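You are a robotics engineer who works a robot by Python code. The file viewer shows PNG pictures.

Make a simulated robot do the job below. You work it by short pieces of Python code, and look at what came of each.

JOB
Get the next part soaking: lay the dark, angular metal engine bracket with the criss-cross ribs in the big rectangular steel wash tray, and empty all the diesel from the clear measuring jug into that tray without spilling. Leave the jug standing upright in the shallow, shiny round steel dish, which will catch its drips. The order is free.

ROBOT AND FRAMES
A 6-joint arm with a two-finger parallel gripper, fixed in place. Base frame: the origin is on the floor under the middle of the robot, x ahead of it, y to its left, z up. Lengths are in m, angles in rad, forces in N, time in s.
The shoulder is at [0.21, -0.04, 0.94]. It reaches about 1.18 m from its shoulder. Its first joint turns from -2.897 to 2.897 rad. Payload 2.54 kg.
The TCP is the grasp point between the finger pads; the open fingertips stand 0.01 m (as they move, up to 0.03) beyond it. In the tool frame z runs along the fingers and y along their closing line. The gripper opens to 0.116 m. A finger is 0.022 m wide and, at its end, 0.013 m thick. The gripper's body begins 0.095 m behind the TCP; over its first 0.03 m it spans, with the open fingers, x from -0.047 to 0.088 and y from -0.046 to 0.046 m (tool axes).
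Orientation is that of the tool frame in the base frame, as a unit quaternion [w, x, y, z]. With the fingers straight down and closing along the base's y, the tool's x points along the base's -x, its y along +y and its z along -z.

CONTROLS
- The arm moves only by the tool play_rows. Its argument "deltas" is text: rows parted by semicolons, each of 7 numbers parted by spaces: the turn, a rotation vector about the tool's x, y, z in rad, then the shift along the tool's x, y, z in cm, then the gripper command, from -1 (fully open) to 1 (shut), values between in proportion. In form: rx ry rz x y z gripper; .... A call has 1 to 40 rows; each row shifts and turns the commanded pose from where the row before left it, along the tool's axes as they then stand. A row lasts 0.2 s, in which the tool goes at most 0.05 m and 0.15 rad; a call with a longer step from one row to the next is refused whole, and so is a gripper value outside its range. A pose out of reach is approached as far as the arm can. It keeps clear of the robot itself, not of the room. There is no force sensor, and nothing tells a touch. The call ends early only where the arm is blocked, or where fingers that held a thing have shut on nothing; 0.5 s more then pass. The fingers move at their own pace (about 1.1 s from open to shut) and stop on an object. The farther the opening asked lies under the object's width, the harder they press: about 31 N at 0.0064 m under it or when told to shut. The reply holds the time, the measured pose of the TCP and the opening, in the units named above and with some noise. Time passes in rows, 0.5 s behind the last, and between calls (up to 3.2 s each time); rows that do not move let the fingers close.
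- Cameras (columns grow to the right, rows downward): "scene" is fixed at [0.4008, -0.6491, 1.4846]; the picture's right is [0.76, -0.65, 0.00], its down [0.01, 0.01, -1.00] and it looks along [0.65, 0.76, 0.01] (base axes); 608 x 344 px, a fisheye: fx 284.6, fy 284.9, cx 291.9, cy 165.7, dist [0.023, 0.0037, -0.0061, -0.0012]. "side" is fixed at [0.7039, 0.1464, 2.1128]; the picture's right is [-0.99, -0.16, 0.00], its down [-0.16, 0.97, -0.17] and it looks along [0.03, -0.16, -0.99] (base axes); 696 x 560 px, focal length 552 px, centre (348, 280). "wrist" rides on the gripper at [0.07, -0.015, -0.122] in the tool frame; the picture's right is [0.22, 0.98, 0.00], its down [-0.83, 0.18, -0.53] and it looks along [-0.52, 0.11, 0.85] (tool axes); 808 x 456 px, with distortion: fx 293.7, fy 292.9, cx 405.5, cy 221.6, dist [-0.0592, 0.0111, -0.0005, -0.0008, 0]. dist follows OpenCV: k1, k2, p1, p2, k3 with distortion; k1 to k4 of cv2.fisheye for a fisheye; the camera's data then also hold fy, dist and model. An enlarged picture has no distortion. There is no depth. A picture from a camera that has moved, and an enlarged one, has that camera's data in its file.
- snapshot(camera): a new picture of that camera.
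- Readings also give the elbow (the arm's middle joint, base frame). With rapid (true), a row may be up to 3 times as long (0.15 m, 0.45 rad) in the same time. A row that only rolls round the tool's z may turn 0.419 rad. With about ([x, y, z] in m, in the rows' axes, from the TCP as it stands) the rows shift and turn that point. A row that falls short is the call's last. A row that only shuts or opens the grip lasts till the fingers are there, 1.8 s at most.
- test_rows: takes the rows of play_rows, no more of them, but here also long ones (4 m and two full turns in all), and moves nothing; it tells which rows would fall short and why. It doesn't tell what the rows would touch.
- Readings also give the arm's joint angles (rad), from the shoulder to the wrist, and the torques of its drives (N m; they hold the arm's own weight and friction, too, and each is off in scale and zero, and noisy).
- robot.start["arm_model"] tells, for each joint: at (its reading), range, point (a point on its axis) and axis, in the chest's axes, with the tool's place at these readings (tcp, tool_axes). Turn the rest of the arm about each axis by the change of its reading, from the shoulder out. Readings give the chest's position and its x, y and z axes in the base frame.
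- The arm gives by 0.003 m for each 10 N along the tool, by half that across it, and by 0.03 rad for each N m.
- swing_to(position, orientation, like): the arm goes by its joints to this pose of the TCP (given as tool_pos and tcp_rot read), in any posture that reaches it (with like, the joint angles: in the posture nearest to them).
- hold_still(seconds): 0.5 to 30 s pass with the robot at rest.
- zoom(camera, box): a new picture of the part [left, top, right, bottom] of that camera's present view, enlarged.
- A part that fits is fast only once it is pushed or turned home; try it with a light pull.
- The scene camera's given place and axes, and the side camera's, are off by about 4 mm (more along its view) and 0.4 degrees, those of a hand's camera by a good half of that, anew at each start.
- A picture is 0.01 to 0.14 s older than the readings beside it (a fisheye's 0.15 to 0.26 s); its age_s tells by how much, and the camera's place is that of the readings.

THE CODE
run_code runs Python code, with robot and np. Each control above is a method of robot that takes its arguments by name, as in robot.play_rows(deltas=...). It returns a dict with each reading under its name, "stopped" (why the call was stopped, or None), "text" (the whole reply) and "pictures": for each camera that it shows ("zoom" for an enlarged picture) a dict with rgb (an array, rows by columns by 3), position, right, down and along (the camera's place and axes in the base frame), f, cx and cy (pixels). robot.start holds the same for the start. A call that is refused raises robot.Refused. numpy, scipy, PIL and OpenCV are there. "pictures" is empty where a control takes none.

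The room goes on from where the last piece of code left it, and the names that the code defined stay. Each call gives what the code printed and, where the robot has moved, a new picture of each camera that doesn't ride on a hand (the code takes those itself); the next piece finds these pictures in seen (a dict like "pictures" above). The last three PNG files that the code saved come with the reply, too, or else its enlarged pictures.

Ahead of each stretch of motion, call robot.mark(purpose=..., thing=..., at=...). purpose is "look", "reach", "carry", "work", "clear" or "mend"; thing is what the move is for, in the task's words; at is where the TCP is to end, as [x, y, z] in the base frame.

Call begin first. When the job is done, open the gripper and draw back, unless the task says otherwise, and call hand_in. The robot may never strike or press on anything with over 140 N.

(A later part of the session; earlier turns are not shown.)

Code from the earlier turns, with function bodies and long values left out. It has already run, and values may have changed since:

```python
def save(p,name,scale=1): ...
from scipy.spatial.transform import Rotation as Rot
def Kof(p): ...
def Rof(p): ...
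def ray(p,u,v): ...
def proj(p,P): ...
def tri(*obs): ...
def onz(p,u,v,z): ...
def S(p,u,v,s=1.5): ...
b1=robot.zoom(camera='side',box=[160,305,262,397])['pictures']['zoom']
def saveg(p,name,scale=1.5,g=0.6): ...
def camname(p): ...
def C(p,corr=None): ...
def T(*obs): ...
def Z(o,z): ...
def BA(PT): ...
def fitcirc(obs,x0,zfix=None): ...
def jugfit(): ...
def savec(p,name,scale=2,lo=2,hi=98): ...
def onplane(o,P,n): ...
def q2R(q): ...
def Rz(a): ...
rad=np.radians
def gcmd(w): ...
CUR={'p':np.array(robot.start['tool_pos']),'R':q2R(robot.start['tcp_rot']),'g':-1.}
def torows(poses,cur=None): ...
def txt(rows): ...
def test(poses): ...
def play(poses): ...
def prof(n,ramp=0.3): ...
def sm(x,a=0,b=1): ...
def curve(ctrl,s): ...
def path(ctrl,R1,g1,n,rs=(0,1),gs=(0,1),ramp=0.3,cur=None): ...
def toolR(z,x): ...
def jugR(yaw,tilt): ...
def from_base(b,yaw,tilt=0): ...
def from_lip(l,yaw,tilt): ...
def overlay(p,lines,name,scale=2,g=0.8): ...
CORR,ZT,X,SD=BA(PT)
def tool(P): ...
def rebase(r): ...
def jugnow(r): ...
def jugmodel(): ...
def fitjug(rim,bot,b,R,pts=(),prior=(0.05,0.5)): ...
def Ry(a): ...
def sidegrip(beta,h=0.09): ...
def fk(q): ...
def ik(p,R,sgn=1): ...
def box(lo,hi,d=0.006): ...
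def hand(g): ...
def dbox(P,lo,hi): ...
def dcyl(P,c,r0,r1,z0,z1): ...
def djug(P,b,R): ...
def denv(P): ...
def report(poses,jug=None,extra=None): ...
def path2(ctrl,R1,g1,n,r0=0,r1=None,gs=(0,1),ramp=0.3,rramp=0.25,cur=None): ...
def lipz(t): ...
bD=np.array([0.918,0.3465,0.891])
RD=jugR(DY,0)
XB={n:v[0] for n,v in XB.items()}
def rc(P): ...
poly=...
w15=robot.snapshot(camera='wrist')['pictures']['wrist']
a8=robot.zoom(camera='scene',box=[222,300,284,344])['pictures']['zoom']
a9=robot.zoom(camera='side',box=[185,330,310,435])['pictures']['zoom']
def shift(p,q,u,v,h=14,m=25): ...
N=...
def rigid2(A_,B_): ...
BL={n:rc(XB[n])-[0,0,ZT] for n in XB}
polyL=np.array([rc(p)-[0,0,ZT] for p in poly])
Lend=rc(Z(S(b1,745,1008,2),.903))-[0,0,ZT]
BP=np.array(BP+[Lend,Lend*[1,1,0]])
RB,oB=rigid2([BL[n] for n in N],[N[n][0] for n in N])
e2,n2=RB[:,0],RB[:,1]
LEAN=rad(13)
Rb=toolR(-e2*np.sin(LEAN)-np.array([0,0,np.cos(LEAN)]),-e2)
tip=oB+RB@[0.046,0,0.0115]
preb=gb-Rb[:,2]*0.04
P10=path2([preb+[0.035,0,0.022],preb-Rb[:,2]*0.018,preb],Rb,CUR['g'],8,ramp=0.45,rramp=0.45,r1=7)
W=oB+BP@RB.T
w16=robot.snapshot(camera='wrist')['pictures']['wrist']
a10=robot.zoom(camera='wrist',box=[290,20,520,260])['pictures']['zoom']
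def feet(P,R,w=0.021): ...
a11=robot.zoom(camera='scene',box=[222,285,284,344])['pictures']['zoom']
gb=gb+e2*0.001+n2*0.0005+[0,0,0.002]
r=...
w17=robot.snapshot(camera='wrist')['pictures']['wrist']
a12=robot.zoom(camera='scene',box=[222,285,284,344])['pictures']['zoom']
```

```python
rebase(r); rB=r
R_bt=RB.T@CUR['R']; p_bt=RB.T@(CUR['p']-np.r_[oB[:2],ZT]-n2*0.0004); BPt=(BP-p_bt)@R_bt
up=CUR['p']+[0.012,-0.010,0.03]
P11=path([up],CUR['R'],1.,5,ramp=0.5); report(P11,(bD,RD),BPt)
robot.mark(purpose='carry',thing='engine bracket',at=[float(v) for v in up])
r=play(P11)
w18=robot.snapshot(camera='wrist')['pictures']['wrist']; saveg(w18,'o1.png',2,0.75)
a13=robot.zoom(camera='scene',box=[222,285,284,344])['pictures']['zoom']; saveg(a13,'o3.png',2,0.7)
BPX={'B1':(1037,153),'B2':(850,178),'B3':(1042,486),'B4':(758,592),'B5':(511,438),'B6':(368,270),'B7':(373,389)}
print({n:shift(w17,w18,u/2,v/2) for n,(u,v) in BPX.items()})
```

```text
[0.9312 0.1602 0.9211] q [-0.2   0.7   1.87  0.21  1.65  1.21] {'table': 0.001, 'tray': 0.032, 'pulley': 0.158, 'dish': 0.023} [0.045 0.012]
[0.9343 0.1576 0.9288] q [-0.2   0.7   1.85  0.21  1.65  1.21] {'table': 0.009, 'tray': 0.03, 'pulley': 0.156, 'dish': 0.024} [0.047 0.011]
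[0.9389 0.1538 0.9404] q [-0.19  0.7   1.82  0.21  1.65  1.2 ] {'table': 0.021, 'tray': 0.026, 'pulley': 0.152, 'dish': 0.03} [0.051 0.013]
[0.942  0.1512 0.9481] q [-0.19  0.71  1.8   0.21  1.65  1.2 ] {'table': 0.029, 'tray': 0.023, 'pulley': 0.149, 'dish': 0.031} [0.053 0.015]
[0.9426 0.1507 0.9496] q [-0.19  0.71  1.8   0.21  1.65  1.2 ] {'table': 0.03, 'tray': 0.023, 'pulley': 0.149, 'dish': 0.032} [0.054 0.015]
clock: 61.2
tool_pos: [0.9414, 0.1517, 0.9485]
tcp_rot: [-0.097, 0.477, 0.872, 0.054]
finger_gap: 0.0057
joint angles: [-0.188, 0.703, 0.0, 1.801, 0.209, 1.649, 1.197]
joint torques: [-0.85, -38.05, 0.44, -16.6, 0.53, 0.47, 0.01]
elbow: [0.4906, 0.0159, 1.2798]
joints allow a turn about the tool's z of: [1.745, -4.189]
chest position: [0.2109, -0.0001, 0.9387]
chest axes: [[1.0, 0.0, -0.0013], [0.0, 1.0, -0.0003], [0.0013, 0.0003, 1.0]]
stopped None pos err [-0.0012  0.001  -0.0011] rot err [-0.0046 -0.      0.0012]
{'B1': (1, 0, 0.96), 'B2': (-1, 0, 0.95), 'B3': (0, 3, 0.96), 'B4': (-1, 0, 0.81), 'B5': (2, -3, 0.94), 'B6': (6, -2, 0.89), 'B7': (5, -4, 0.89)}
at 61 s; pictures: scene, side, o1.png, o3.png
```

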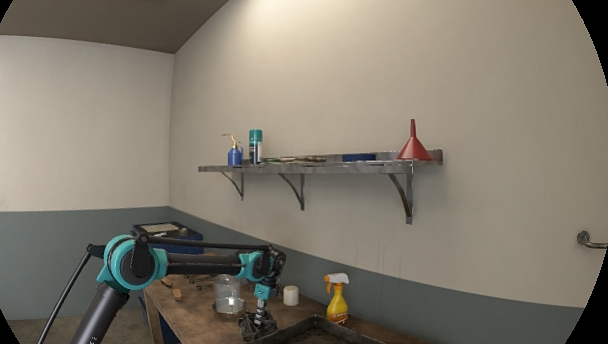

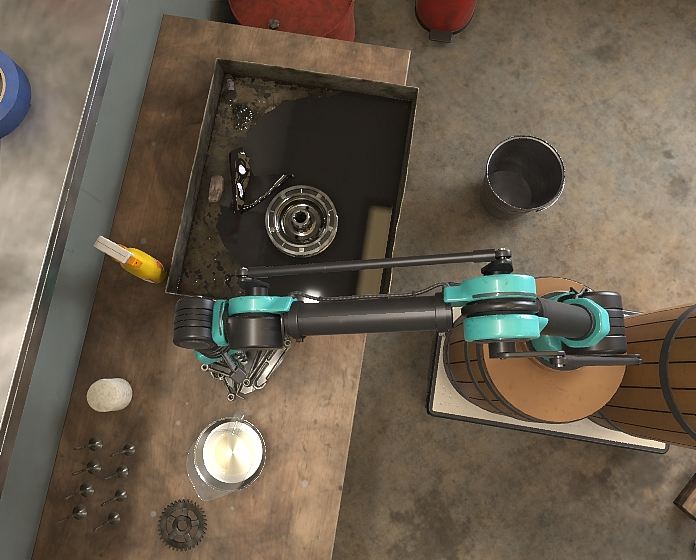

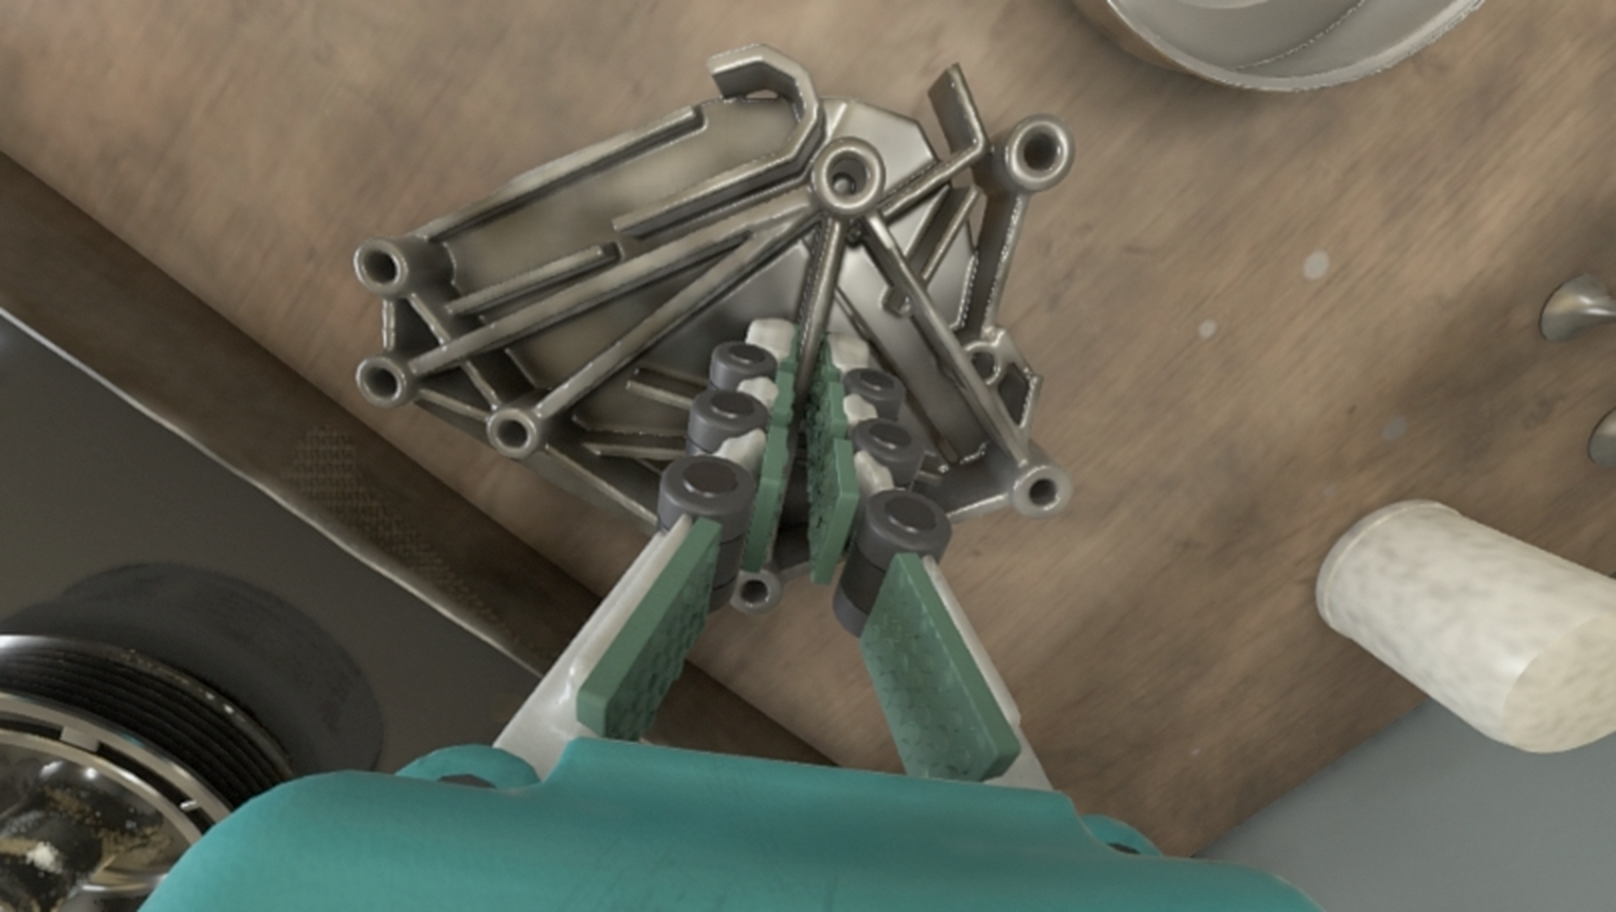

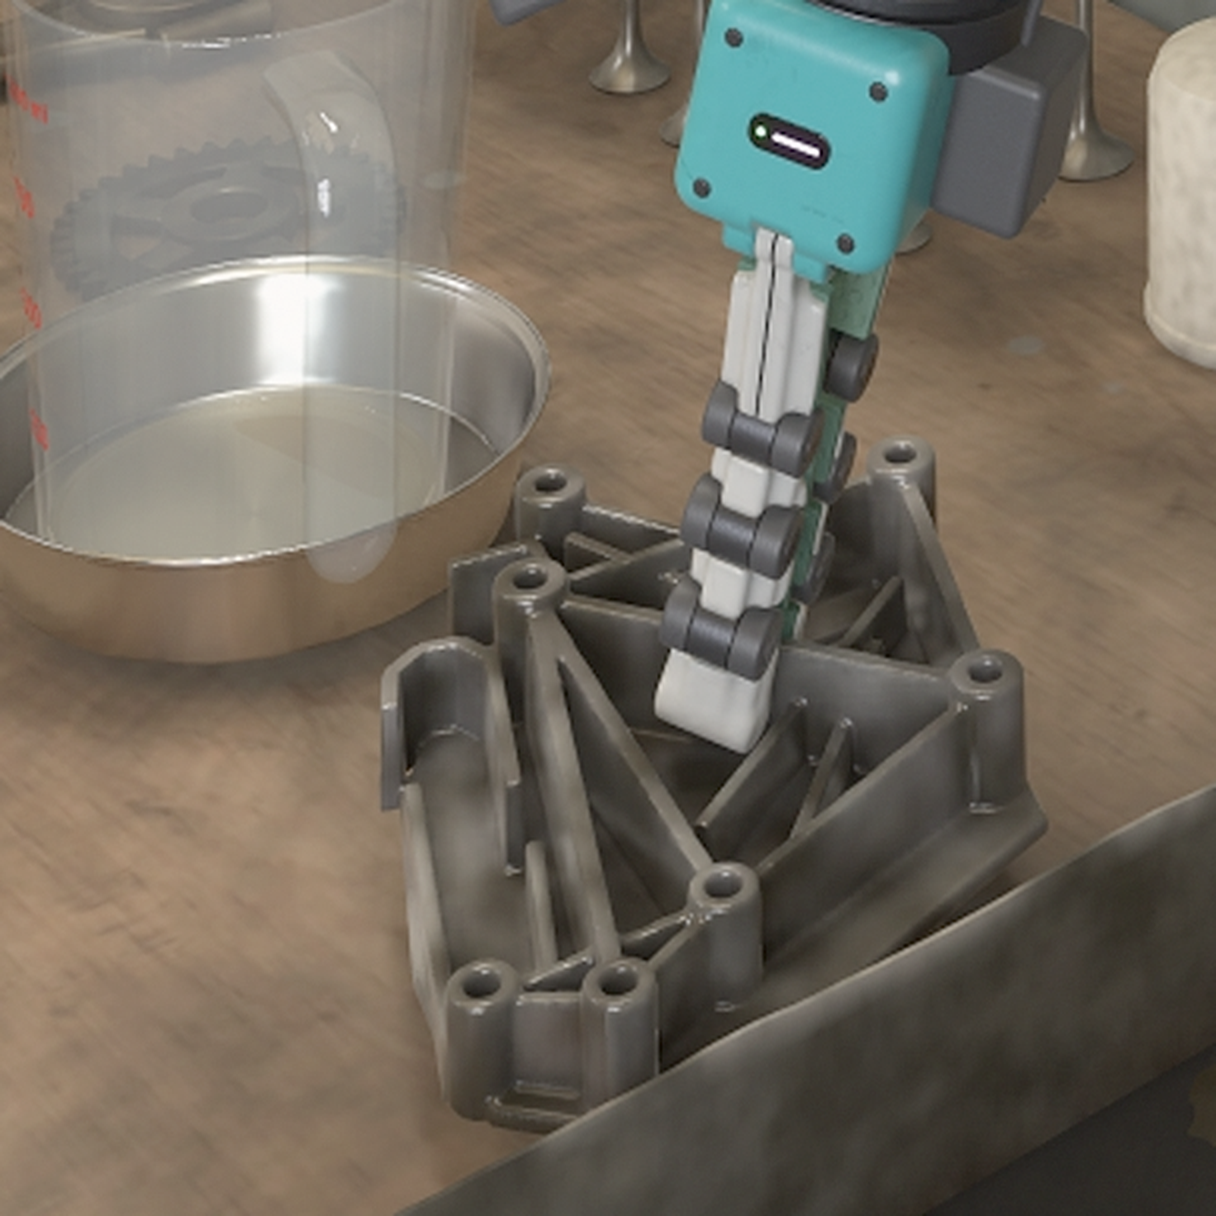

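```python
rebase(r)
Sg=Rot.from_rotvec([rad(3),0,0]).as_matrix(); tipL=p_bt+R_bt[:,2]*0.03
R_bt2=Sg.T@R_bt; p_bt2=tipL-R_bt2[:,2]*0.03; BPt=(BP-p_bt2)@R_bt2
yB=np.arctan2(RB[1,0],RB[0,0])
for dy in (0,-15,-30,-45):
    W=BP@Rz(yB+rad(dy)).T; print(dy,np.ptp(W,axis=0))
RT=Rz(yB-rad(30)); W=BP@RT.T; oT=np.r_[np.array([0.795,-0.385])-(W.min(0)+W.max(0))[:2]/2,0.885]
W=W+oT; print(W.min(0),W.max(0),denv(W),'rag',np.linalg.norm(W[:,:2]-[0.90,-0.285],axis=1).min())
pT=oT+RT@p_bt2; RTt=RT@R_bt2; hov=pT+[0,0,0.03]; p0=CUR['p']
P12=path2([p0+[0.006,-0.002,.05],p0+[0.004,-0.02,.088],[0.88,-0.12,1.04],[pT[0]+.005,pT[1]+.02,1.04],hov+[0,0,.05],hov],RTt,1.,25,r0=6,r1=21,ramp=0.3,rramp=0.35)
test(P12); cl=np.array([list(denv(P+np.vstack([hand(1.),BPt])@Q.T).values())+list(djug(P+np.vstack([hand(1.),BPt])@Q.T,bD,RD)) for P,Q,g in P12]); print(cl.T.round(3))
if cl.min()>0.012 and cl[:,1].min()>0.02 and cl[:,2].min()>0.025:
    robot.mark(purpose='carry',thing='engine bracket',at=[float(v) for v in pT])
    r=play(P12)
    w19=robot.snapshot(camera='wrist')['pictures']['wrist']; saveg(w19,'o1.png',2,0.7)
    j12=robot.zoom(camera='side',box=[200,40,440,260])['pictures']['zoom']; saveg(j12,'o2.png',2,0.7)
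    a14=robot.zoom(camera='scene',box=[240,290,480,344])['pictures']['zoom']; saveg(a14,'o3.png',2,0.7)
    print({n:shift(w17,w19,u/2,v/2) for n,(u,v) in BPX.items()})
```

```text
0 [0.1784 0.1784 0.0345]
-15 [0.193  0.1588 0.0345]
-30 [0.1965 0.1592 0.0345]
-45 [0.1929 0.1523 0.0345]
[ 0.6967 -0.4646  0.885 ] [ 0.8933 -0.3054  0.9195] {'table': np.float64(0.006436653021708594), 'tray': np.float64(0.036743049679755946), 'pulley': np.float64(0.05314540407122996), 'dish': np.float64(0.5858640603405069)} rag 0.049366821816883004
25 rows, max step cm 3.79 rad 0.054 every row is in reach
[[0.023 0.027 0.037 0.053 0.076 0.095 0.104 0.109 0.111 0.113 0.115 0.116
  0.117 0.117 0.118 0.118 0.117 0.114 0.107 0.09  0.067 0.05  0.041 0.037
  0.036]
 [0.024 0.023 0.023 0.021 0.017 0.03  0.039 0.044 0.048 0.051 0.054 0.064
  0.089 0.102 0.094 0.086 0.079 0.07  0.06  0.045 0.037 0.037 0.037 0.037
  0.037]
 [0.15  0.15  0.149 0.147 0.138 0.116 0.086 0.058 0.041 0.04  0.041 0.042
  0.043 0.045 0.045 0.045 0.044 0.041 0.037 0.045 0.051 0.053 0.053 0.053
  0.053]
 [0.031 0.032 0.032 0.04  0.06  0.09  0.122 0.155 0.189 0.223 0.259 0.295
  0.331 0.368 0.406 0.443 0.48  0.517 0.55  0.574 0.582 0.583 0.584 0.584
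  0.584]
 [0.053 0.053 0.053 0.054 0.061 0.083 0.116 0.152 0.188 0.225 0.262 0.299
  0.337 0.375 0.413 0.452 0.49  0.528 0.563 0.59  0.601 0.604 0.605 0.605
  0.605]
 [0.015 0.015 0.015 0.017 0.026 0.047 0.076 0.111 0.147 0.184 0.221 0.258
  0.296 0.334 0.372 0.411 0.448 0.486 0.521 0.547 0.556 0.558 0.558 0.558
  0.558]]
at 61 s; pictures: scene, side
```

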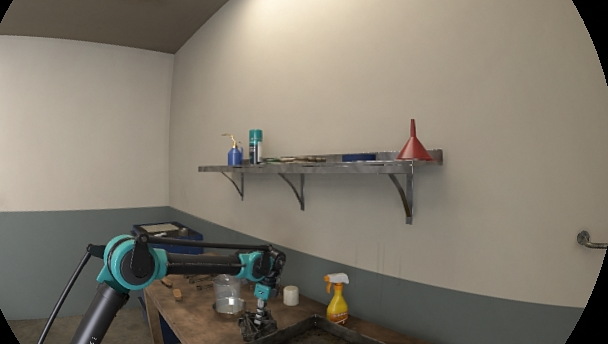

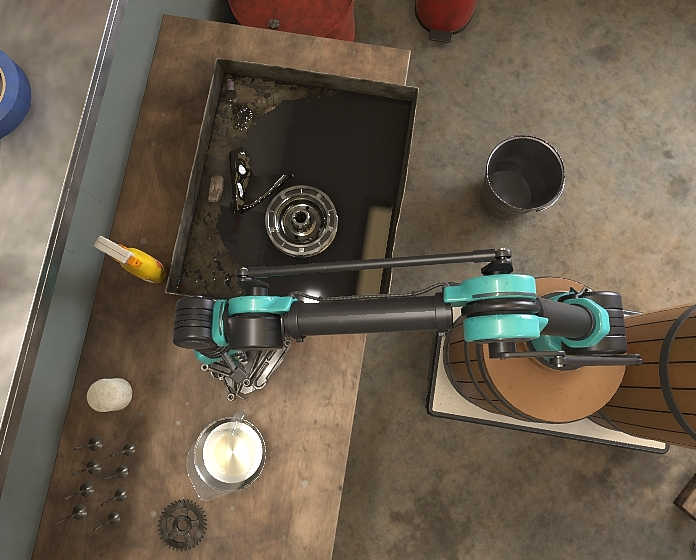

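```python
P12=path2([p0+[0.008,0.001,.06],p0+[0.006,-0.008,.10],[0.88,-0.12,1.042],[pT[0]+.005,pT[1]+.02,1.04],hov+[0,0,.05],hov],RTt,1.,25,r0=6,r1=21,ramp=0.3,rramp=0.35)
test(P12); cl=np.array([list(denv(P+np.vstack([hand(1.),BPt])@Q.T).values())+list(djug(P+np.vstack([hand(1.),BPt])@Q.T,bD,RD)) for P,Q,g in P12]); print(cl.min(0))
if cl.min()>0.012 and cl[:,1].min()>0.02 and cl[:,2].min()>0.025:
    robot.mark(purpose='carry',thing='engine bracket',at=[float(v) for v in pT])
    r=play(P12)
    w19=robot.snapshot(camera='wrist')['pictures']['wrist']; saveg(w19,'o1.png',2,0.7)
    j12=robot.zoom(camera='side',box=[200,40,440,260])['pictures']['zoom']; saveg(j12,'o2.png',2,0.7)
    a14=robot.zoom(camera='scene',box=[240,290,480,344])['pictures']['zoom']; saveg(a14,'o3.png',2,0.7)
    print({n:shift(w17,w19,u/2,v/2) for n,(u,v) in BPX.items()})
```

```text
25 rows, max step cm 3.87 rad 0.054 every row is in reach
[0.0234 0.0233 0.037  0.0311 0.052  0.0141]
clock: 67.0
tool_pos: [0.8183, -0.3922, 0.9527]
tcp_rot: [-0.1, 0.689, 0.715, 0.062]
finger_gap: 0.0057
joint angles: [0.579, 0.628, 0.0, 1.845, 0.161, 1.742, 0.967]
joint torques: [-1.12, -34.49, 0.22, -16.58, 0.55, 0.78, -0.03]
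elbow: [0.428, -0.1815, 1.3029]
joints allow a turn about the tool's z of: [1.92, -3.84]
chest position: [0.2112, -0.0009, 0.9388]
chest axes: [[1.0, 0.0, -0.0011], [0.0, 1.0, 0.0015], [0.0011, -0.0015, 1.0]]
stopped None pos err [-0.0005  0.0009 -0.0033] rot err [ 0.0044  0.0011 -0.0022]
{'B1': (1, 0, 0.91), 'B2': (-1, -1, 0.89), 'B3': (0, 3, 0.88), 'B4': (-1, -1, 0.72), 'B5': (1, -3, 0.82), 'B6': (7, -2, 0.65), 'B7': (6, -3, 0.59)}
at 67 s; pictures: scene, side, o1.png, o2.png, o3.png
```

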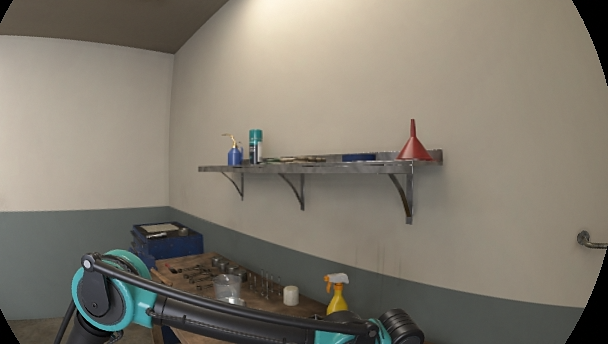

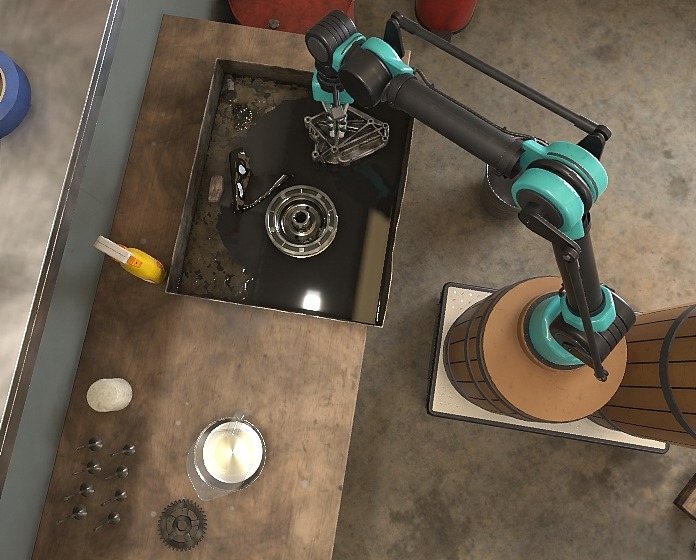

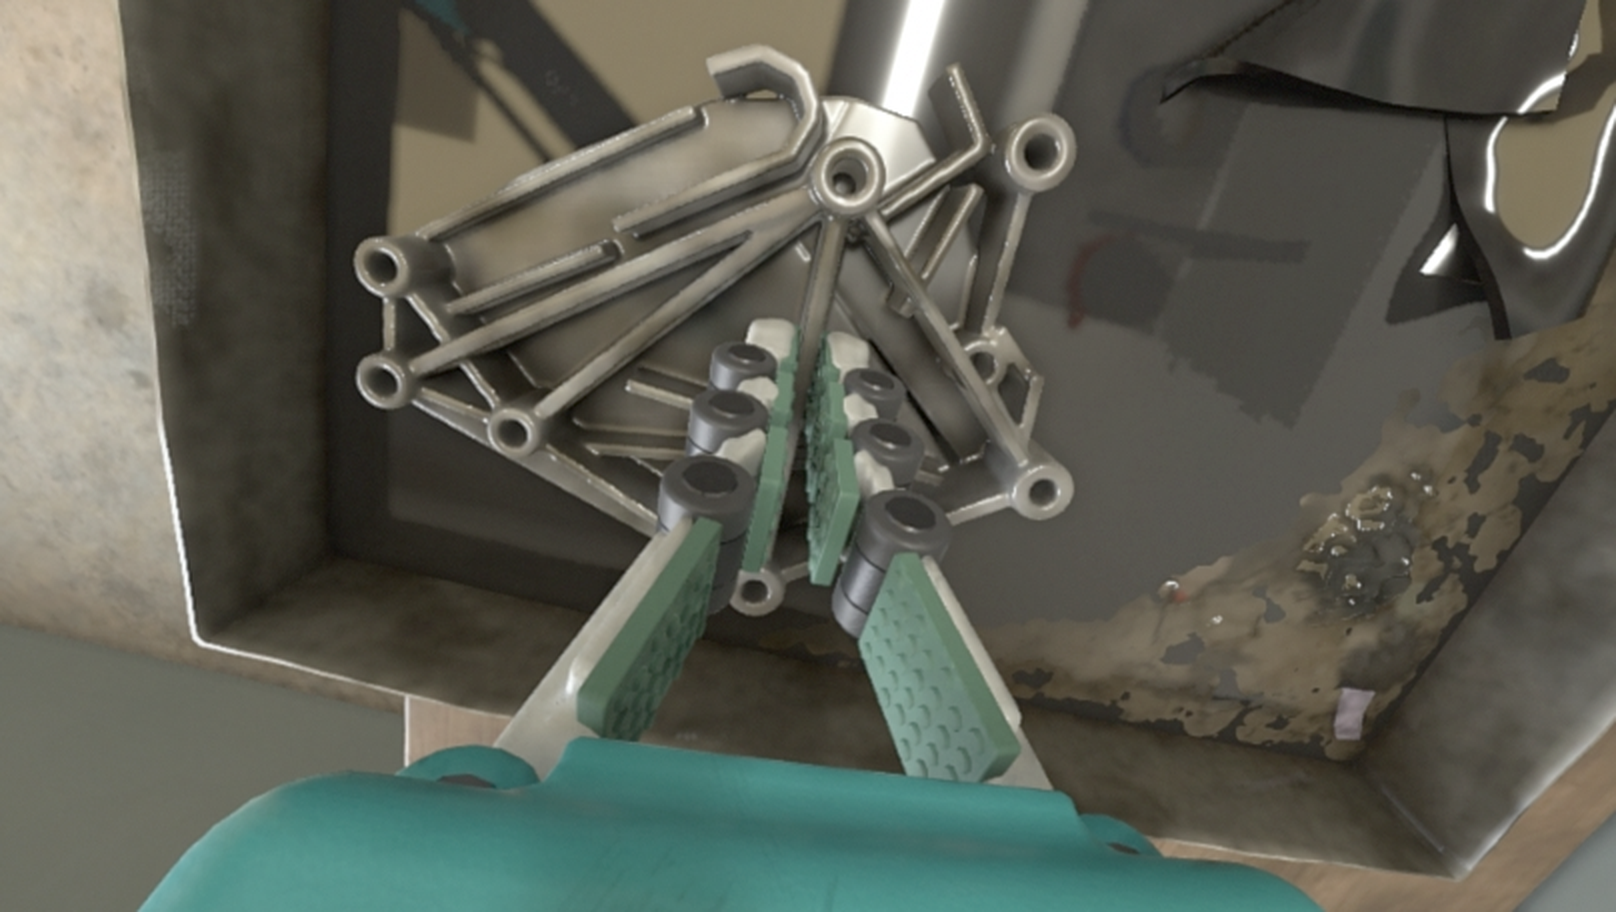

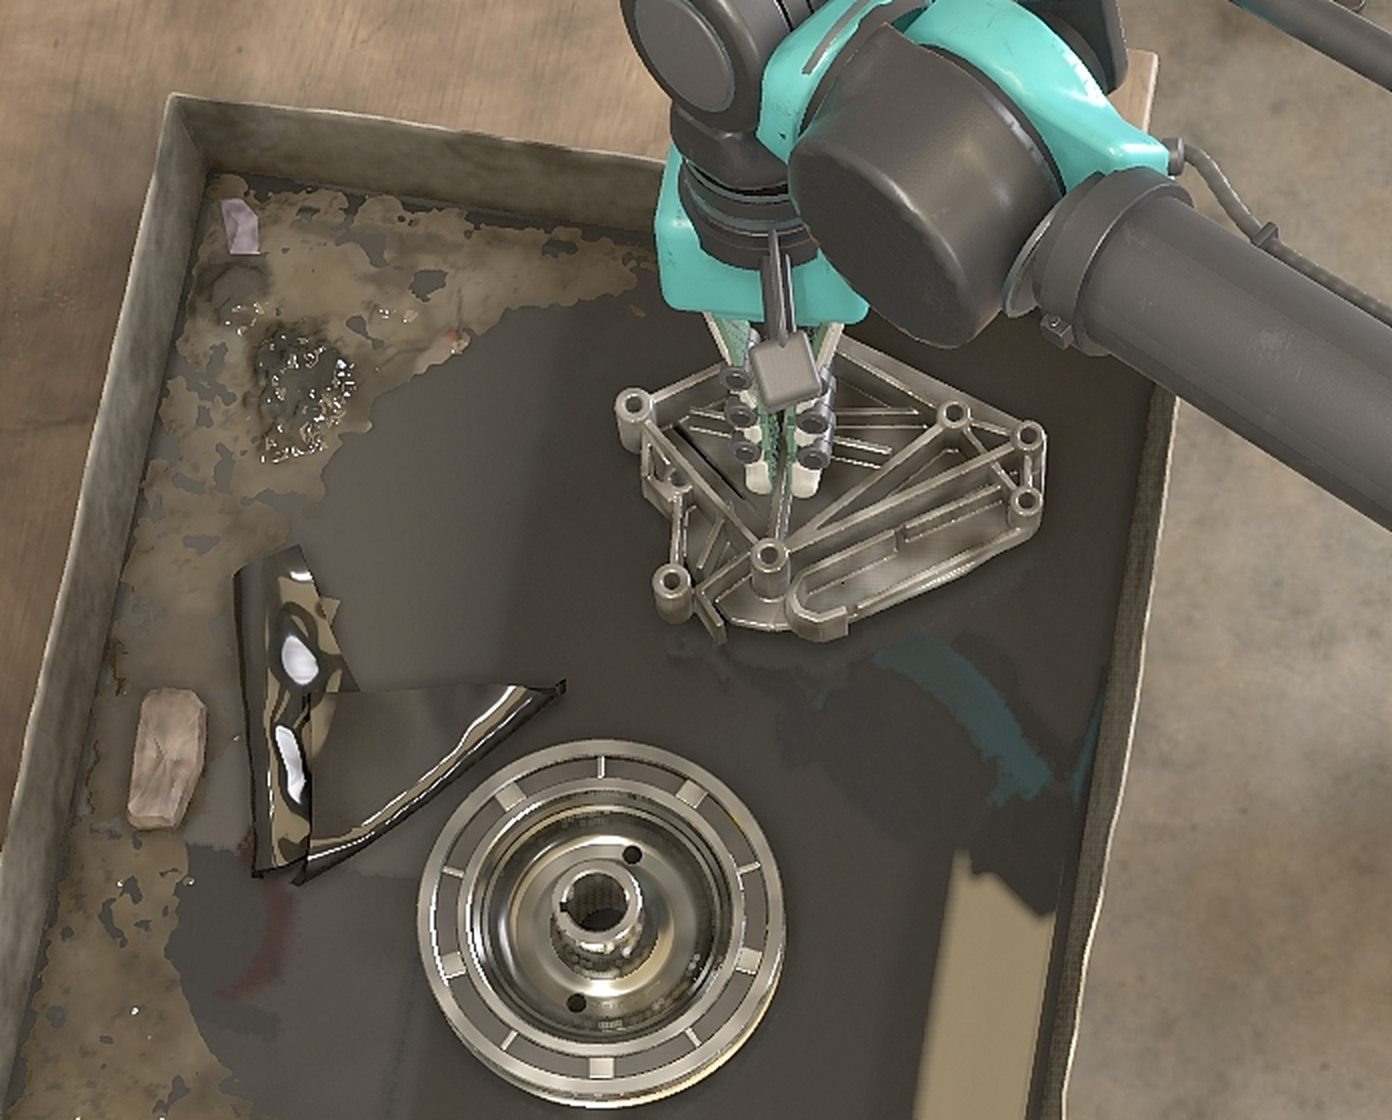

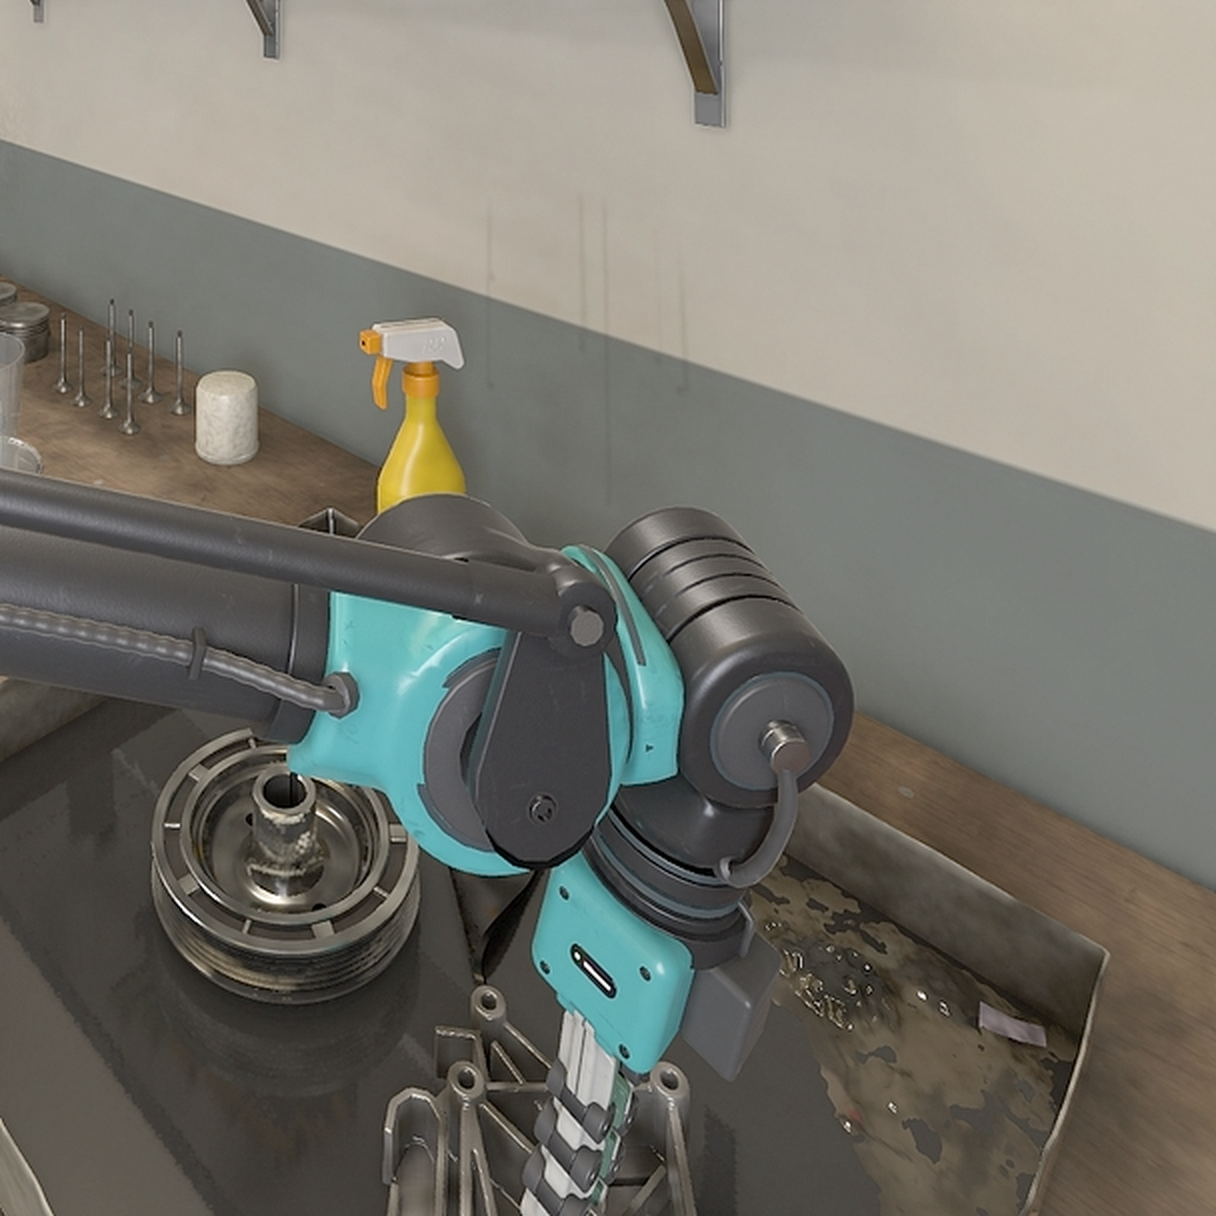

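```python
print('red',T(S(w19,1181,597,2),S(j12,451,336,2),S(a14,853,1116,2)))
print('puddle',T(S(w19,1226,682,2),S(j12,428,284,2),S(a14,925,1135,2)))
print('puddle2',T(S(w19,1297,618,2),S(j12,356,325,2),S(a14,884,1054,2)))
print('rag',T(S(w19,1162,101,2),S(j12,566,680,2)))
for n,a,c,d in [('B1',(1039,153),(670,581),(489,1000)),('B2',(848,177),(769,553),(466,1078)),('B3',(1042,491),(633,405),(670,1080))]:
    P,e=T(S(w19,*a,2),S(j12,*c,2),S(a14,*d,2)); print(n,P,e,'bottom',P[2]-BL[n][2])
for n,a,c in [('B6',(381,265),(1026,500)),('B7',(383,380),(1029,434))]:
    P,e=T(S(w19,*a,2),S(j12,*c,2)); print(n,P,e,'bottom',P[2]-BL[n][2])
```

```text
red (array([ 0.9812, -0.443 ,  0.894 ]), [0.0019, 0.0004, 0.0016])
puddle (array([ 0.9974, -0.4668,  0.9028]), [0.011, 0.0048, 0.0082])
puddle2 (array([ 1.0265, -0.4406,  0.8957]), [0.0061, 0.0015, 0.0049])
rag (array([ 0.8991, -0.2867,  0.8948]), [0.0007, 0.0007])
B1 [ 0.854  -0.3217  0.9414] [0.0006, 0.0003, 0.0005] bottom 0.9112842717241576
B2 [ 0.8128 -0.339   0.9461] [0.001, 0.0009, 0.0008] bottom 0.9115482385324456
B3 [ 0.8843 -0.3995  0.9433] [0.0011, 0.0006, 0.0006] bottom 0.909715829408947
B6 [ 0.7052 -0.3861  0.9365] [0.0005, 0.0005] bottom 0.9124205925218025
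B7 [ 0.7084 -0.4157  0.9391] [0.0007, 0.0007] bottom 0.9109994100106302
at 67 s; pictures: none, as the robot has not moved
```

```python
rebase(r); pt=CUR['p']-[0,0,0.0205]
robot.mark(purpose='carry',thing='engine bracket',at=[float(v) for v in pt])
r=play(path([pt],CUR['R'],1.,6,ramp=0.5))
w20=robot.snapshot(camera='wrist')['pictures']['wrist']; saveg(w20,'o1.png',2,0.7)
j13=robot.zoom(camera='side',box=[290,85,410,190])['pictures']['zoom']; saveg(j13,'o2.png',2,0.7)
print({n:shift(w19,w20,u/2,v/2) for n,(u,v) in BPX.items()})
```

```text
clock: 68.3
tool_pos: [0.8179, -0.393, 0.9331]
tcp_rot: [-0.1, 0.689, 0.715, 0.062]
finger_gap: 0.0057
joint angles: [0.579, 0.641, 0.0, 1.887, 0.161, 1.742, 0.969]
joint torques: [-1.29, -34.43, 0.31, -16.56, 0.4, 0.77, 0.05]
elbow: [0.4336, -0.1866, 1.2957]
joints allow a turn about the tool's z of: [1.92, -3.84]
chest position: [0.2112, -0.0009, 0.9388]
chest axes: [[1.0, 0.0, -0.0011], [0.0, 1.0, 0.0015], [0.0011, -0.0015, 1.0]]
stopped None pos err [-0.0004 -0.0008  0.0009] rot err [-0. -0.  0.]
{'B1': (0, 0, 1.0), 'B2': (0, 0, 1.0), 'B3': (0, 0, 1.0), 'B4': (0, 0, 0.98), 'B5': (0, 0, 1.0), 'B6': (0, 0, 1.0), 'B7': (0, 0, 1.0)}
at 68 s; pictures: scene, side, o1.png, o2.png
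```

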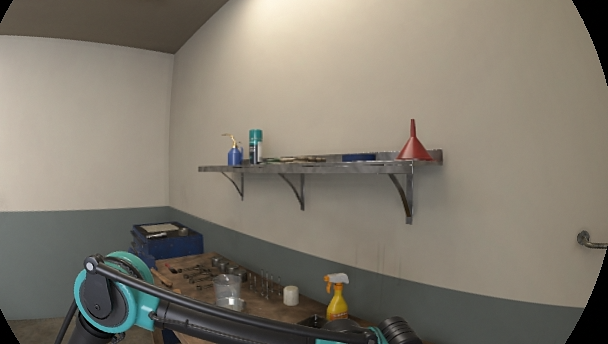

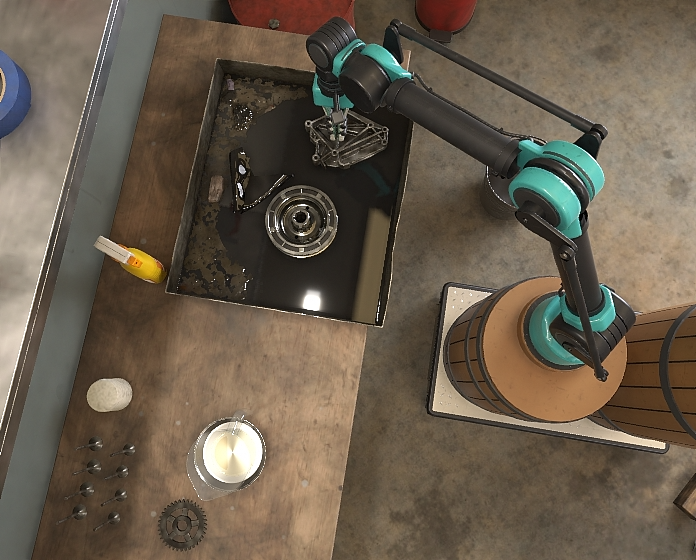

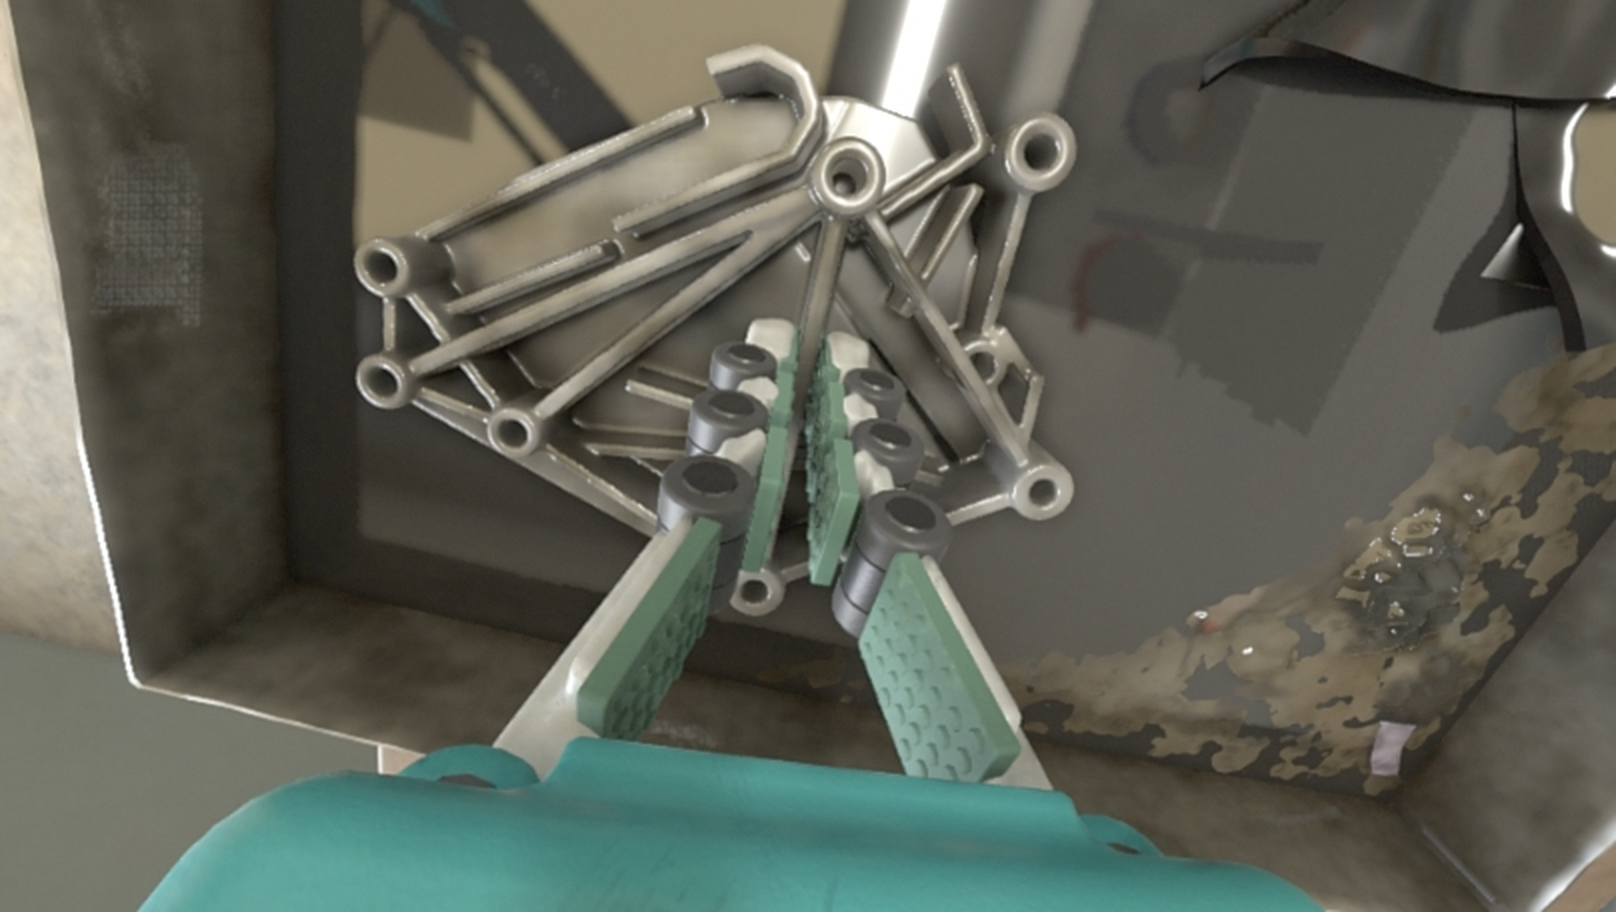

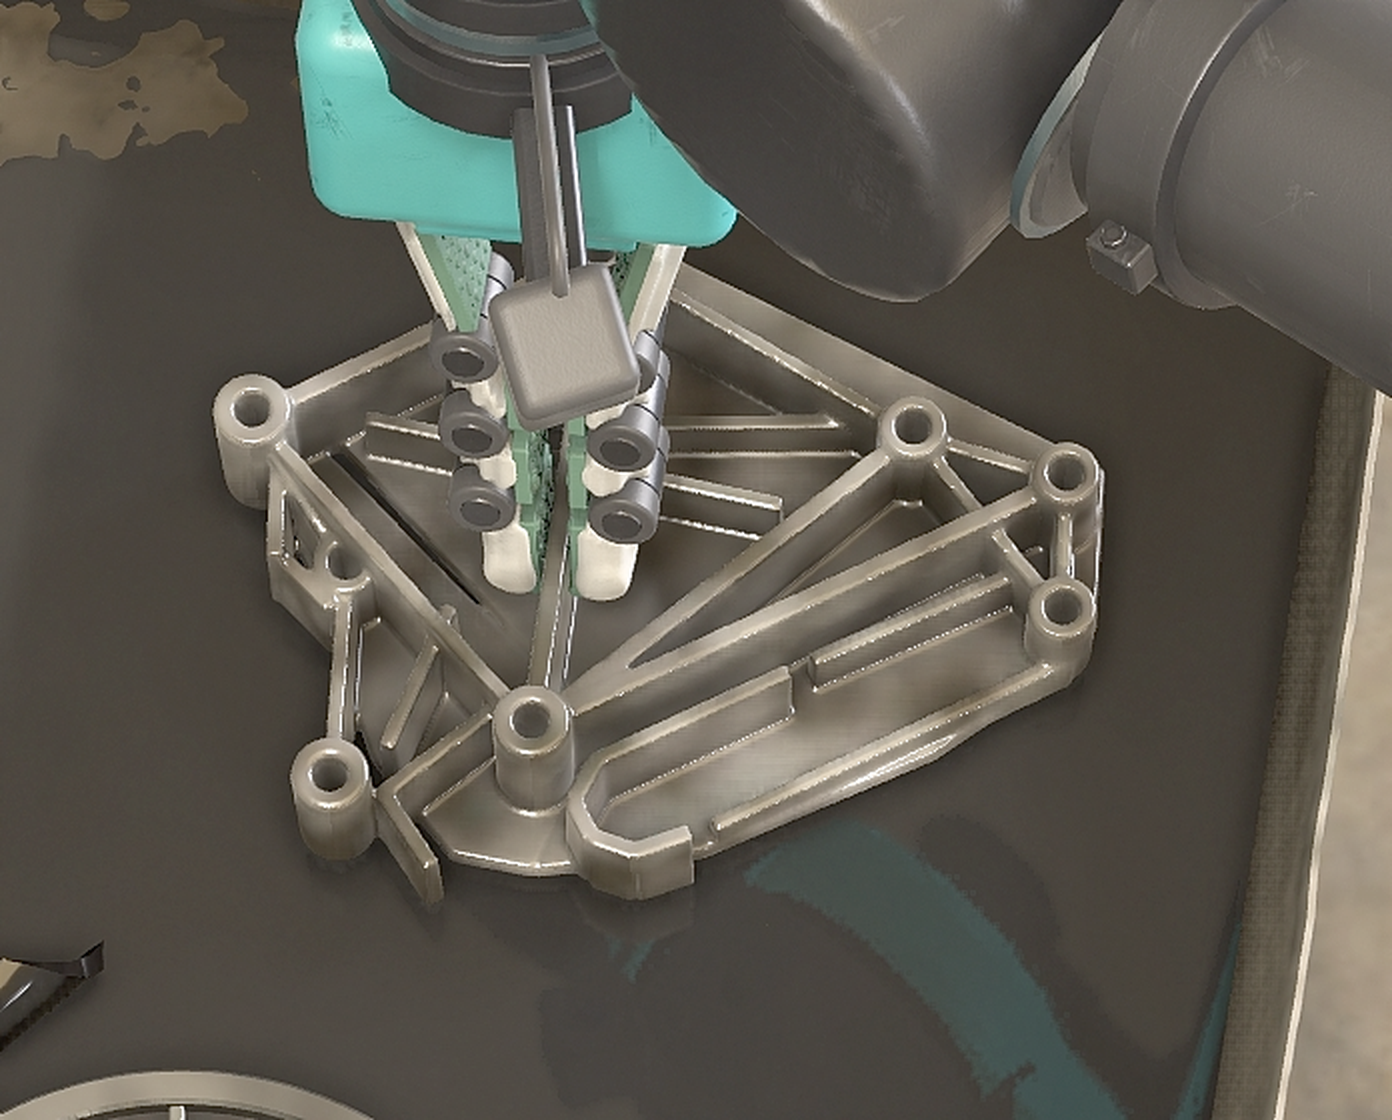

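```python
for k in range(4):
    pt=CUR['p']-[0,0,0.003]
    robot.mark(purpose='carry',thing='engine bracket',at=[float(v) for v in pt])
    r=play(path([pt],CUR['R'],1.,2,ramp=0.5))
    if r['joint torques'][3]>-15.3 or r['stopped']: break
w21=robot.snapshot(camera='wrist')['pictures']['wrist']; saveg(w21,'o1.png',2,0.7)
j14=robot.zoom(camera='side',box=[290,85,410,190])['pictures']['zoom']; saveg(j14,'o2.png',2,0.7)
print({n:shift(w19,w21,u/2,v/2) for n,(u,v) in BPX.items()})
```

```text
clock: 69.0
tool_pos: [0.8184, -0.3929, 0.931]
tcp_rot: [-0.1, 0.689, 0.715, 0.062]
finger_gap: 0.0057
joint angles: [0.579, 0.646, 0.0, 1.892, 0.161, 1.742, 0.969]
joint torques: [-1.18, -34.71, 0.34, -16.05, 0.46, 0.74, -0.01]
elbow: [0.4339, -0.1858, 1.296]
joints allow a turn about the tool's z of: [1.92, -3.84]
chest position: [0.2112, -0.0009, 0.9388]
chest axes: [[1.0, 0.0, -0.0011], [0.0, 1.0, 0.0015], [0.0011, -0.0015, 1.0]]
stopped None pos err [ 0.0001 -0.0007  0.0018] rot err [-0. -0.  0.]
clock: 69.7
tool_pos: [0.8172, -0.3923, 0.927]
tcp_rot: [-0.1, 0.689, 0.715, 0.062]
finger_gap: 0.0057
joint angles: [0.579, 0.646, 0.0, 1.901, 0.161, 1.742, 0.969]
joint torques: [-1.69, -34.65, 0.38, -16.32, 0.3, 0.74, 0.04]
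elbow: [0.4351, -0.1856, 1.2964]
joints allow a turn about the tool's z of: [1.92, -3.84]
chest position: [0.2112, -0.0009, 0.9388]
chest axes: [[1.0, 0.0, -0.0011], [0.0, 1.0, 0.0015], [0.0011, -0.0015, 1.0]]
stopped None pos err [-0.0011 -0.0001  0.0008] rot err [-0. -0.  0.]
clock: 70.4
tool_pos: [0.817, -0.3923, 0.925]
tcp_rot: [-0.1, 0.689, 0.715, 0.062]
finger_gap: 0.0057
joint angles: [0.579, 0.648, 0.0, 1.906, 0.161, 1.744, 0.969]
joint torques: [-1.19, -34.88, 0.46, -16.07, 0.43, 0.72, -0.01]
elbow: [0.4337, -0.1878, 1.2955]
joints allow a turn about the tool's z of: [1.92, -3.84]
chest position: [0.2112, -0.0009, 0.9388]
chest axes: [[1.0, 0.0, -0.0011], [0.0, 1.0, 0.0015], [0.0011, -0.0015, 1.0]]
stopped None pos err [-0.0013 -0.0001  0.0018] rot err [-0. -0.  0.]
clock: 71.0
tool_pos: [0.8178, -0.3915, 0.9238]
tcp_rot: [-0.099, 0.69, 0.714, 0.063]
finger_gap: 0.0057
joint angles: [0.579, 0.648, 0.0, 1.909, 0.162, 1.74, 0.969]
joint torques: [-1.45, -33.64, 0.27, -14.81, 0.3, 0.6, 0.01]
elbow: [0.4337, -0.1878, 1.2955]
joints allow a turn about the tool's z of: [1.92, -3.84]
chest position: [0.2111, -0.0008, 0.9388]
chest axes: [[1.0, 0.0, -0.001], [0.0, 1.0, 0.0014], [0.001, -0.0014, 1.0]]
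stopped None pos err [-0.0005  0.0007  0.0036] rot err [-0.     -0.0025 -0.0031]
{'B1': (0, 0, 1.0), 'B2': (0, 0, 0.97), 'B3': (0, 0, 0.99), 'B4': (0, 0, 0.98), 'B5': (0, 0, 0.9), 'B6': (1, 0, 0.76), 'B7': (1, 0, 0.97)}
at 71 s; pictures: scene, side, o1.png, o2.png
```

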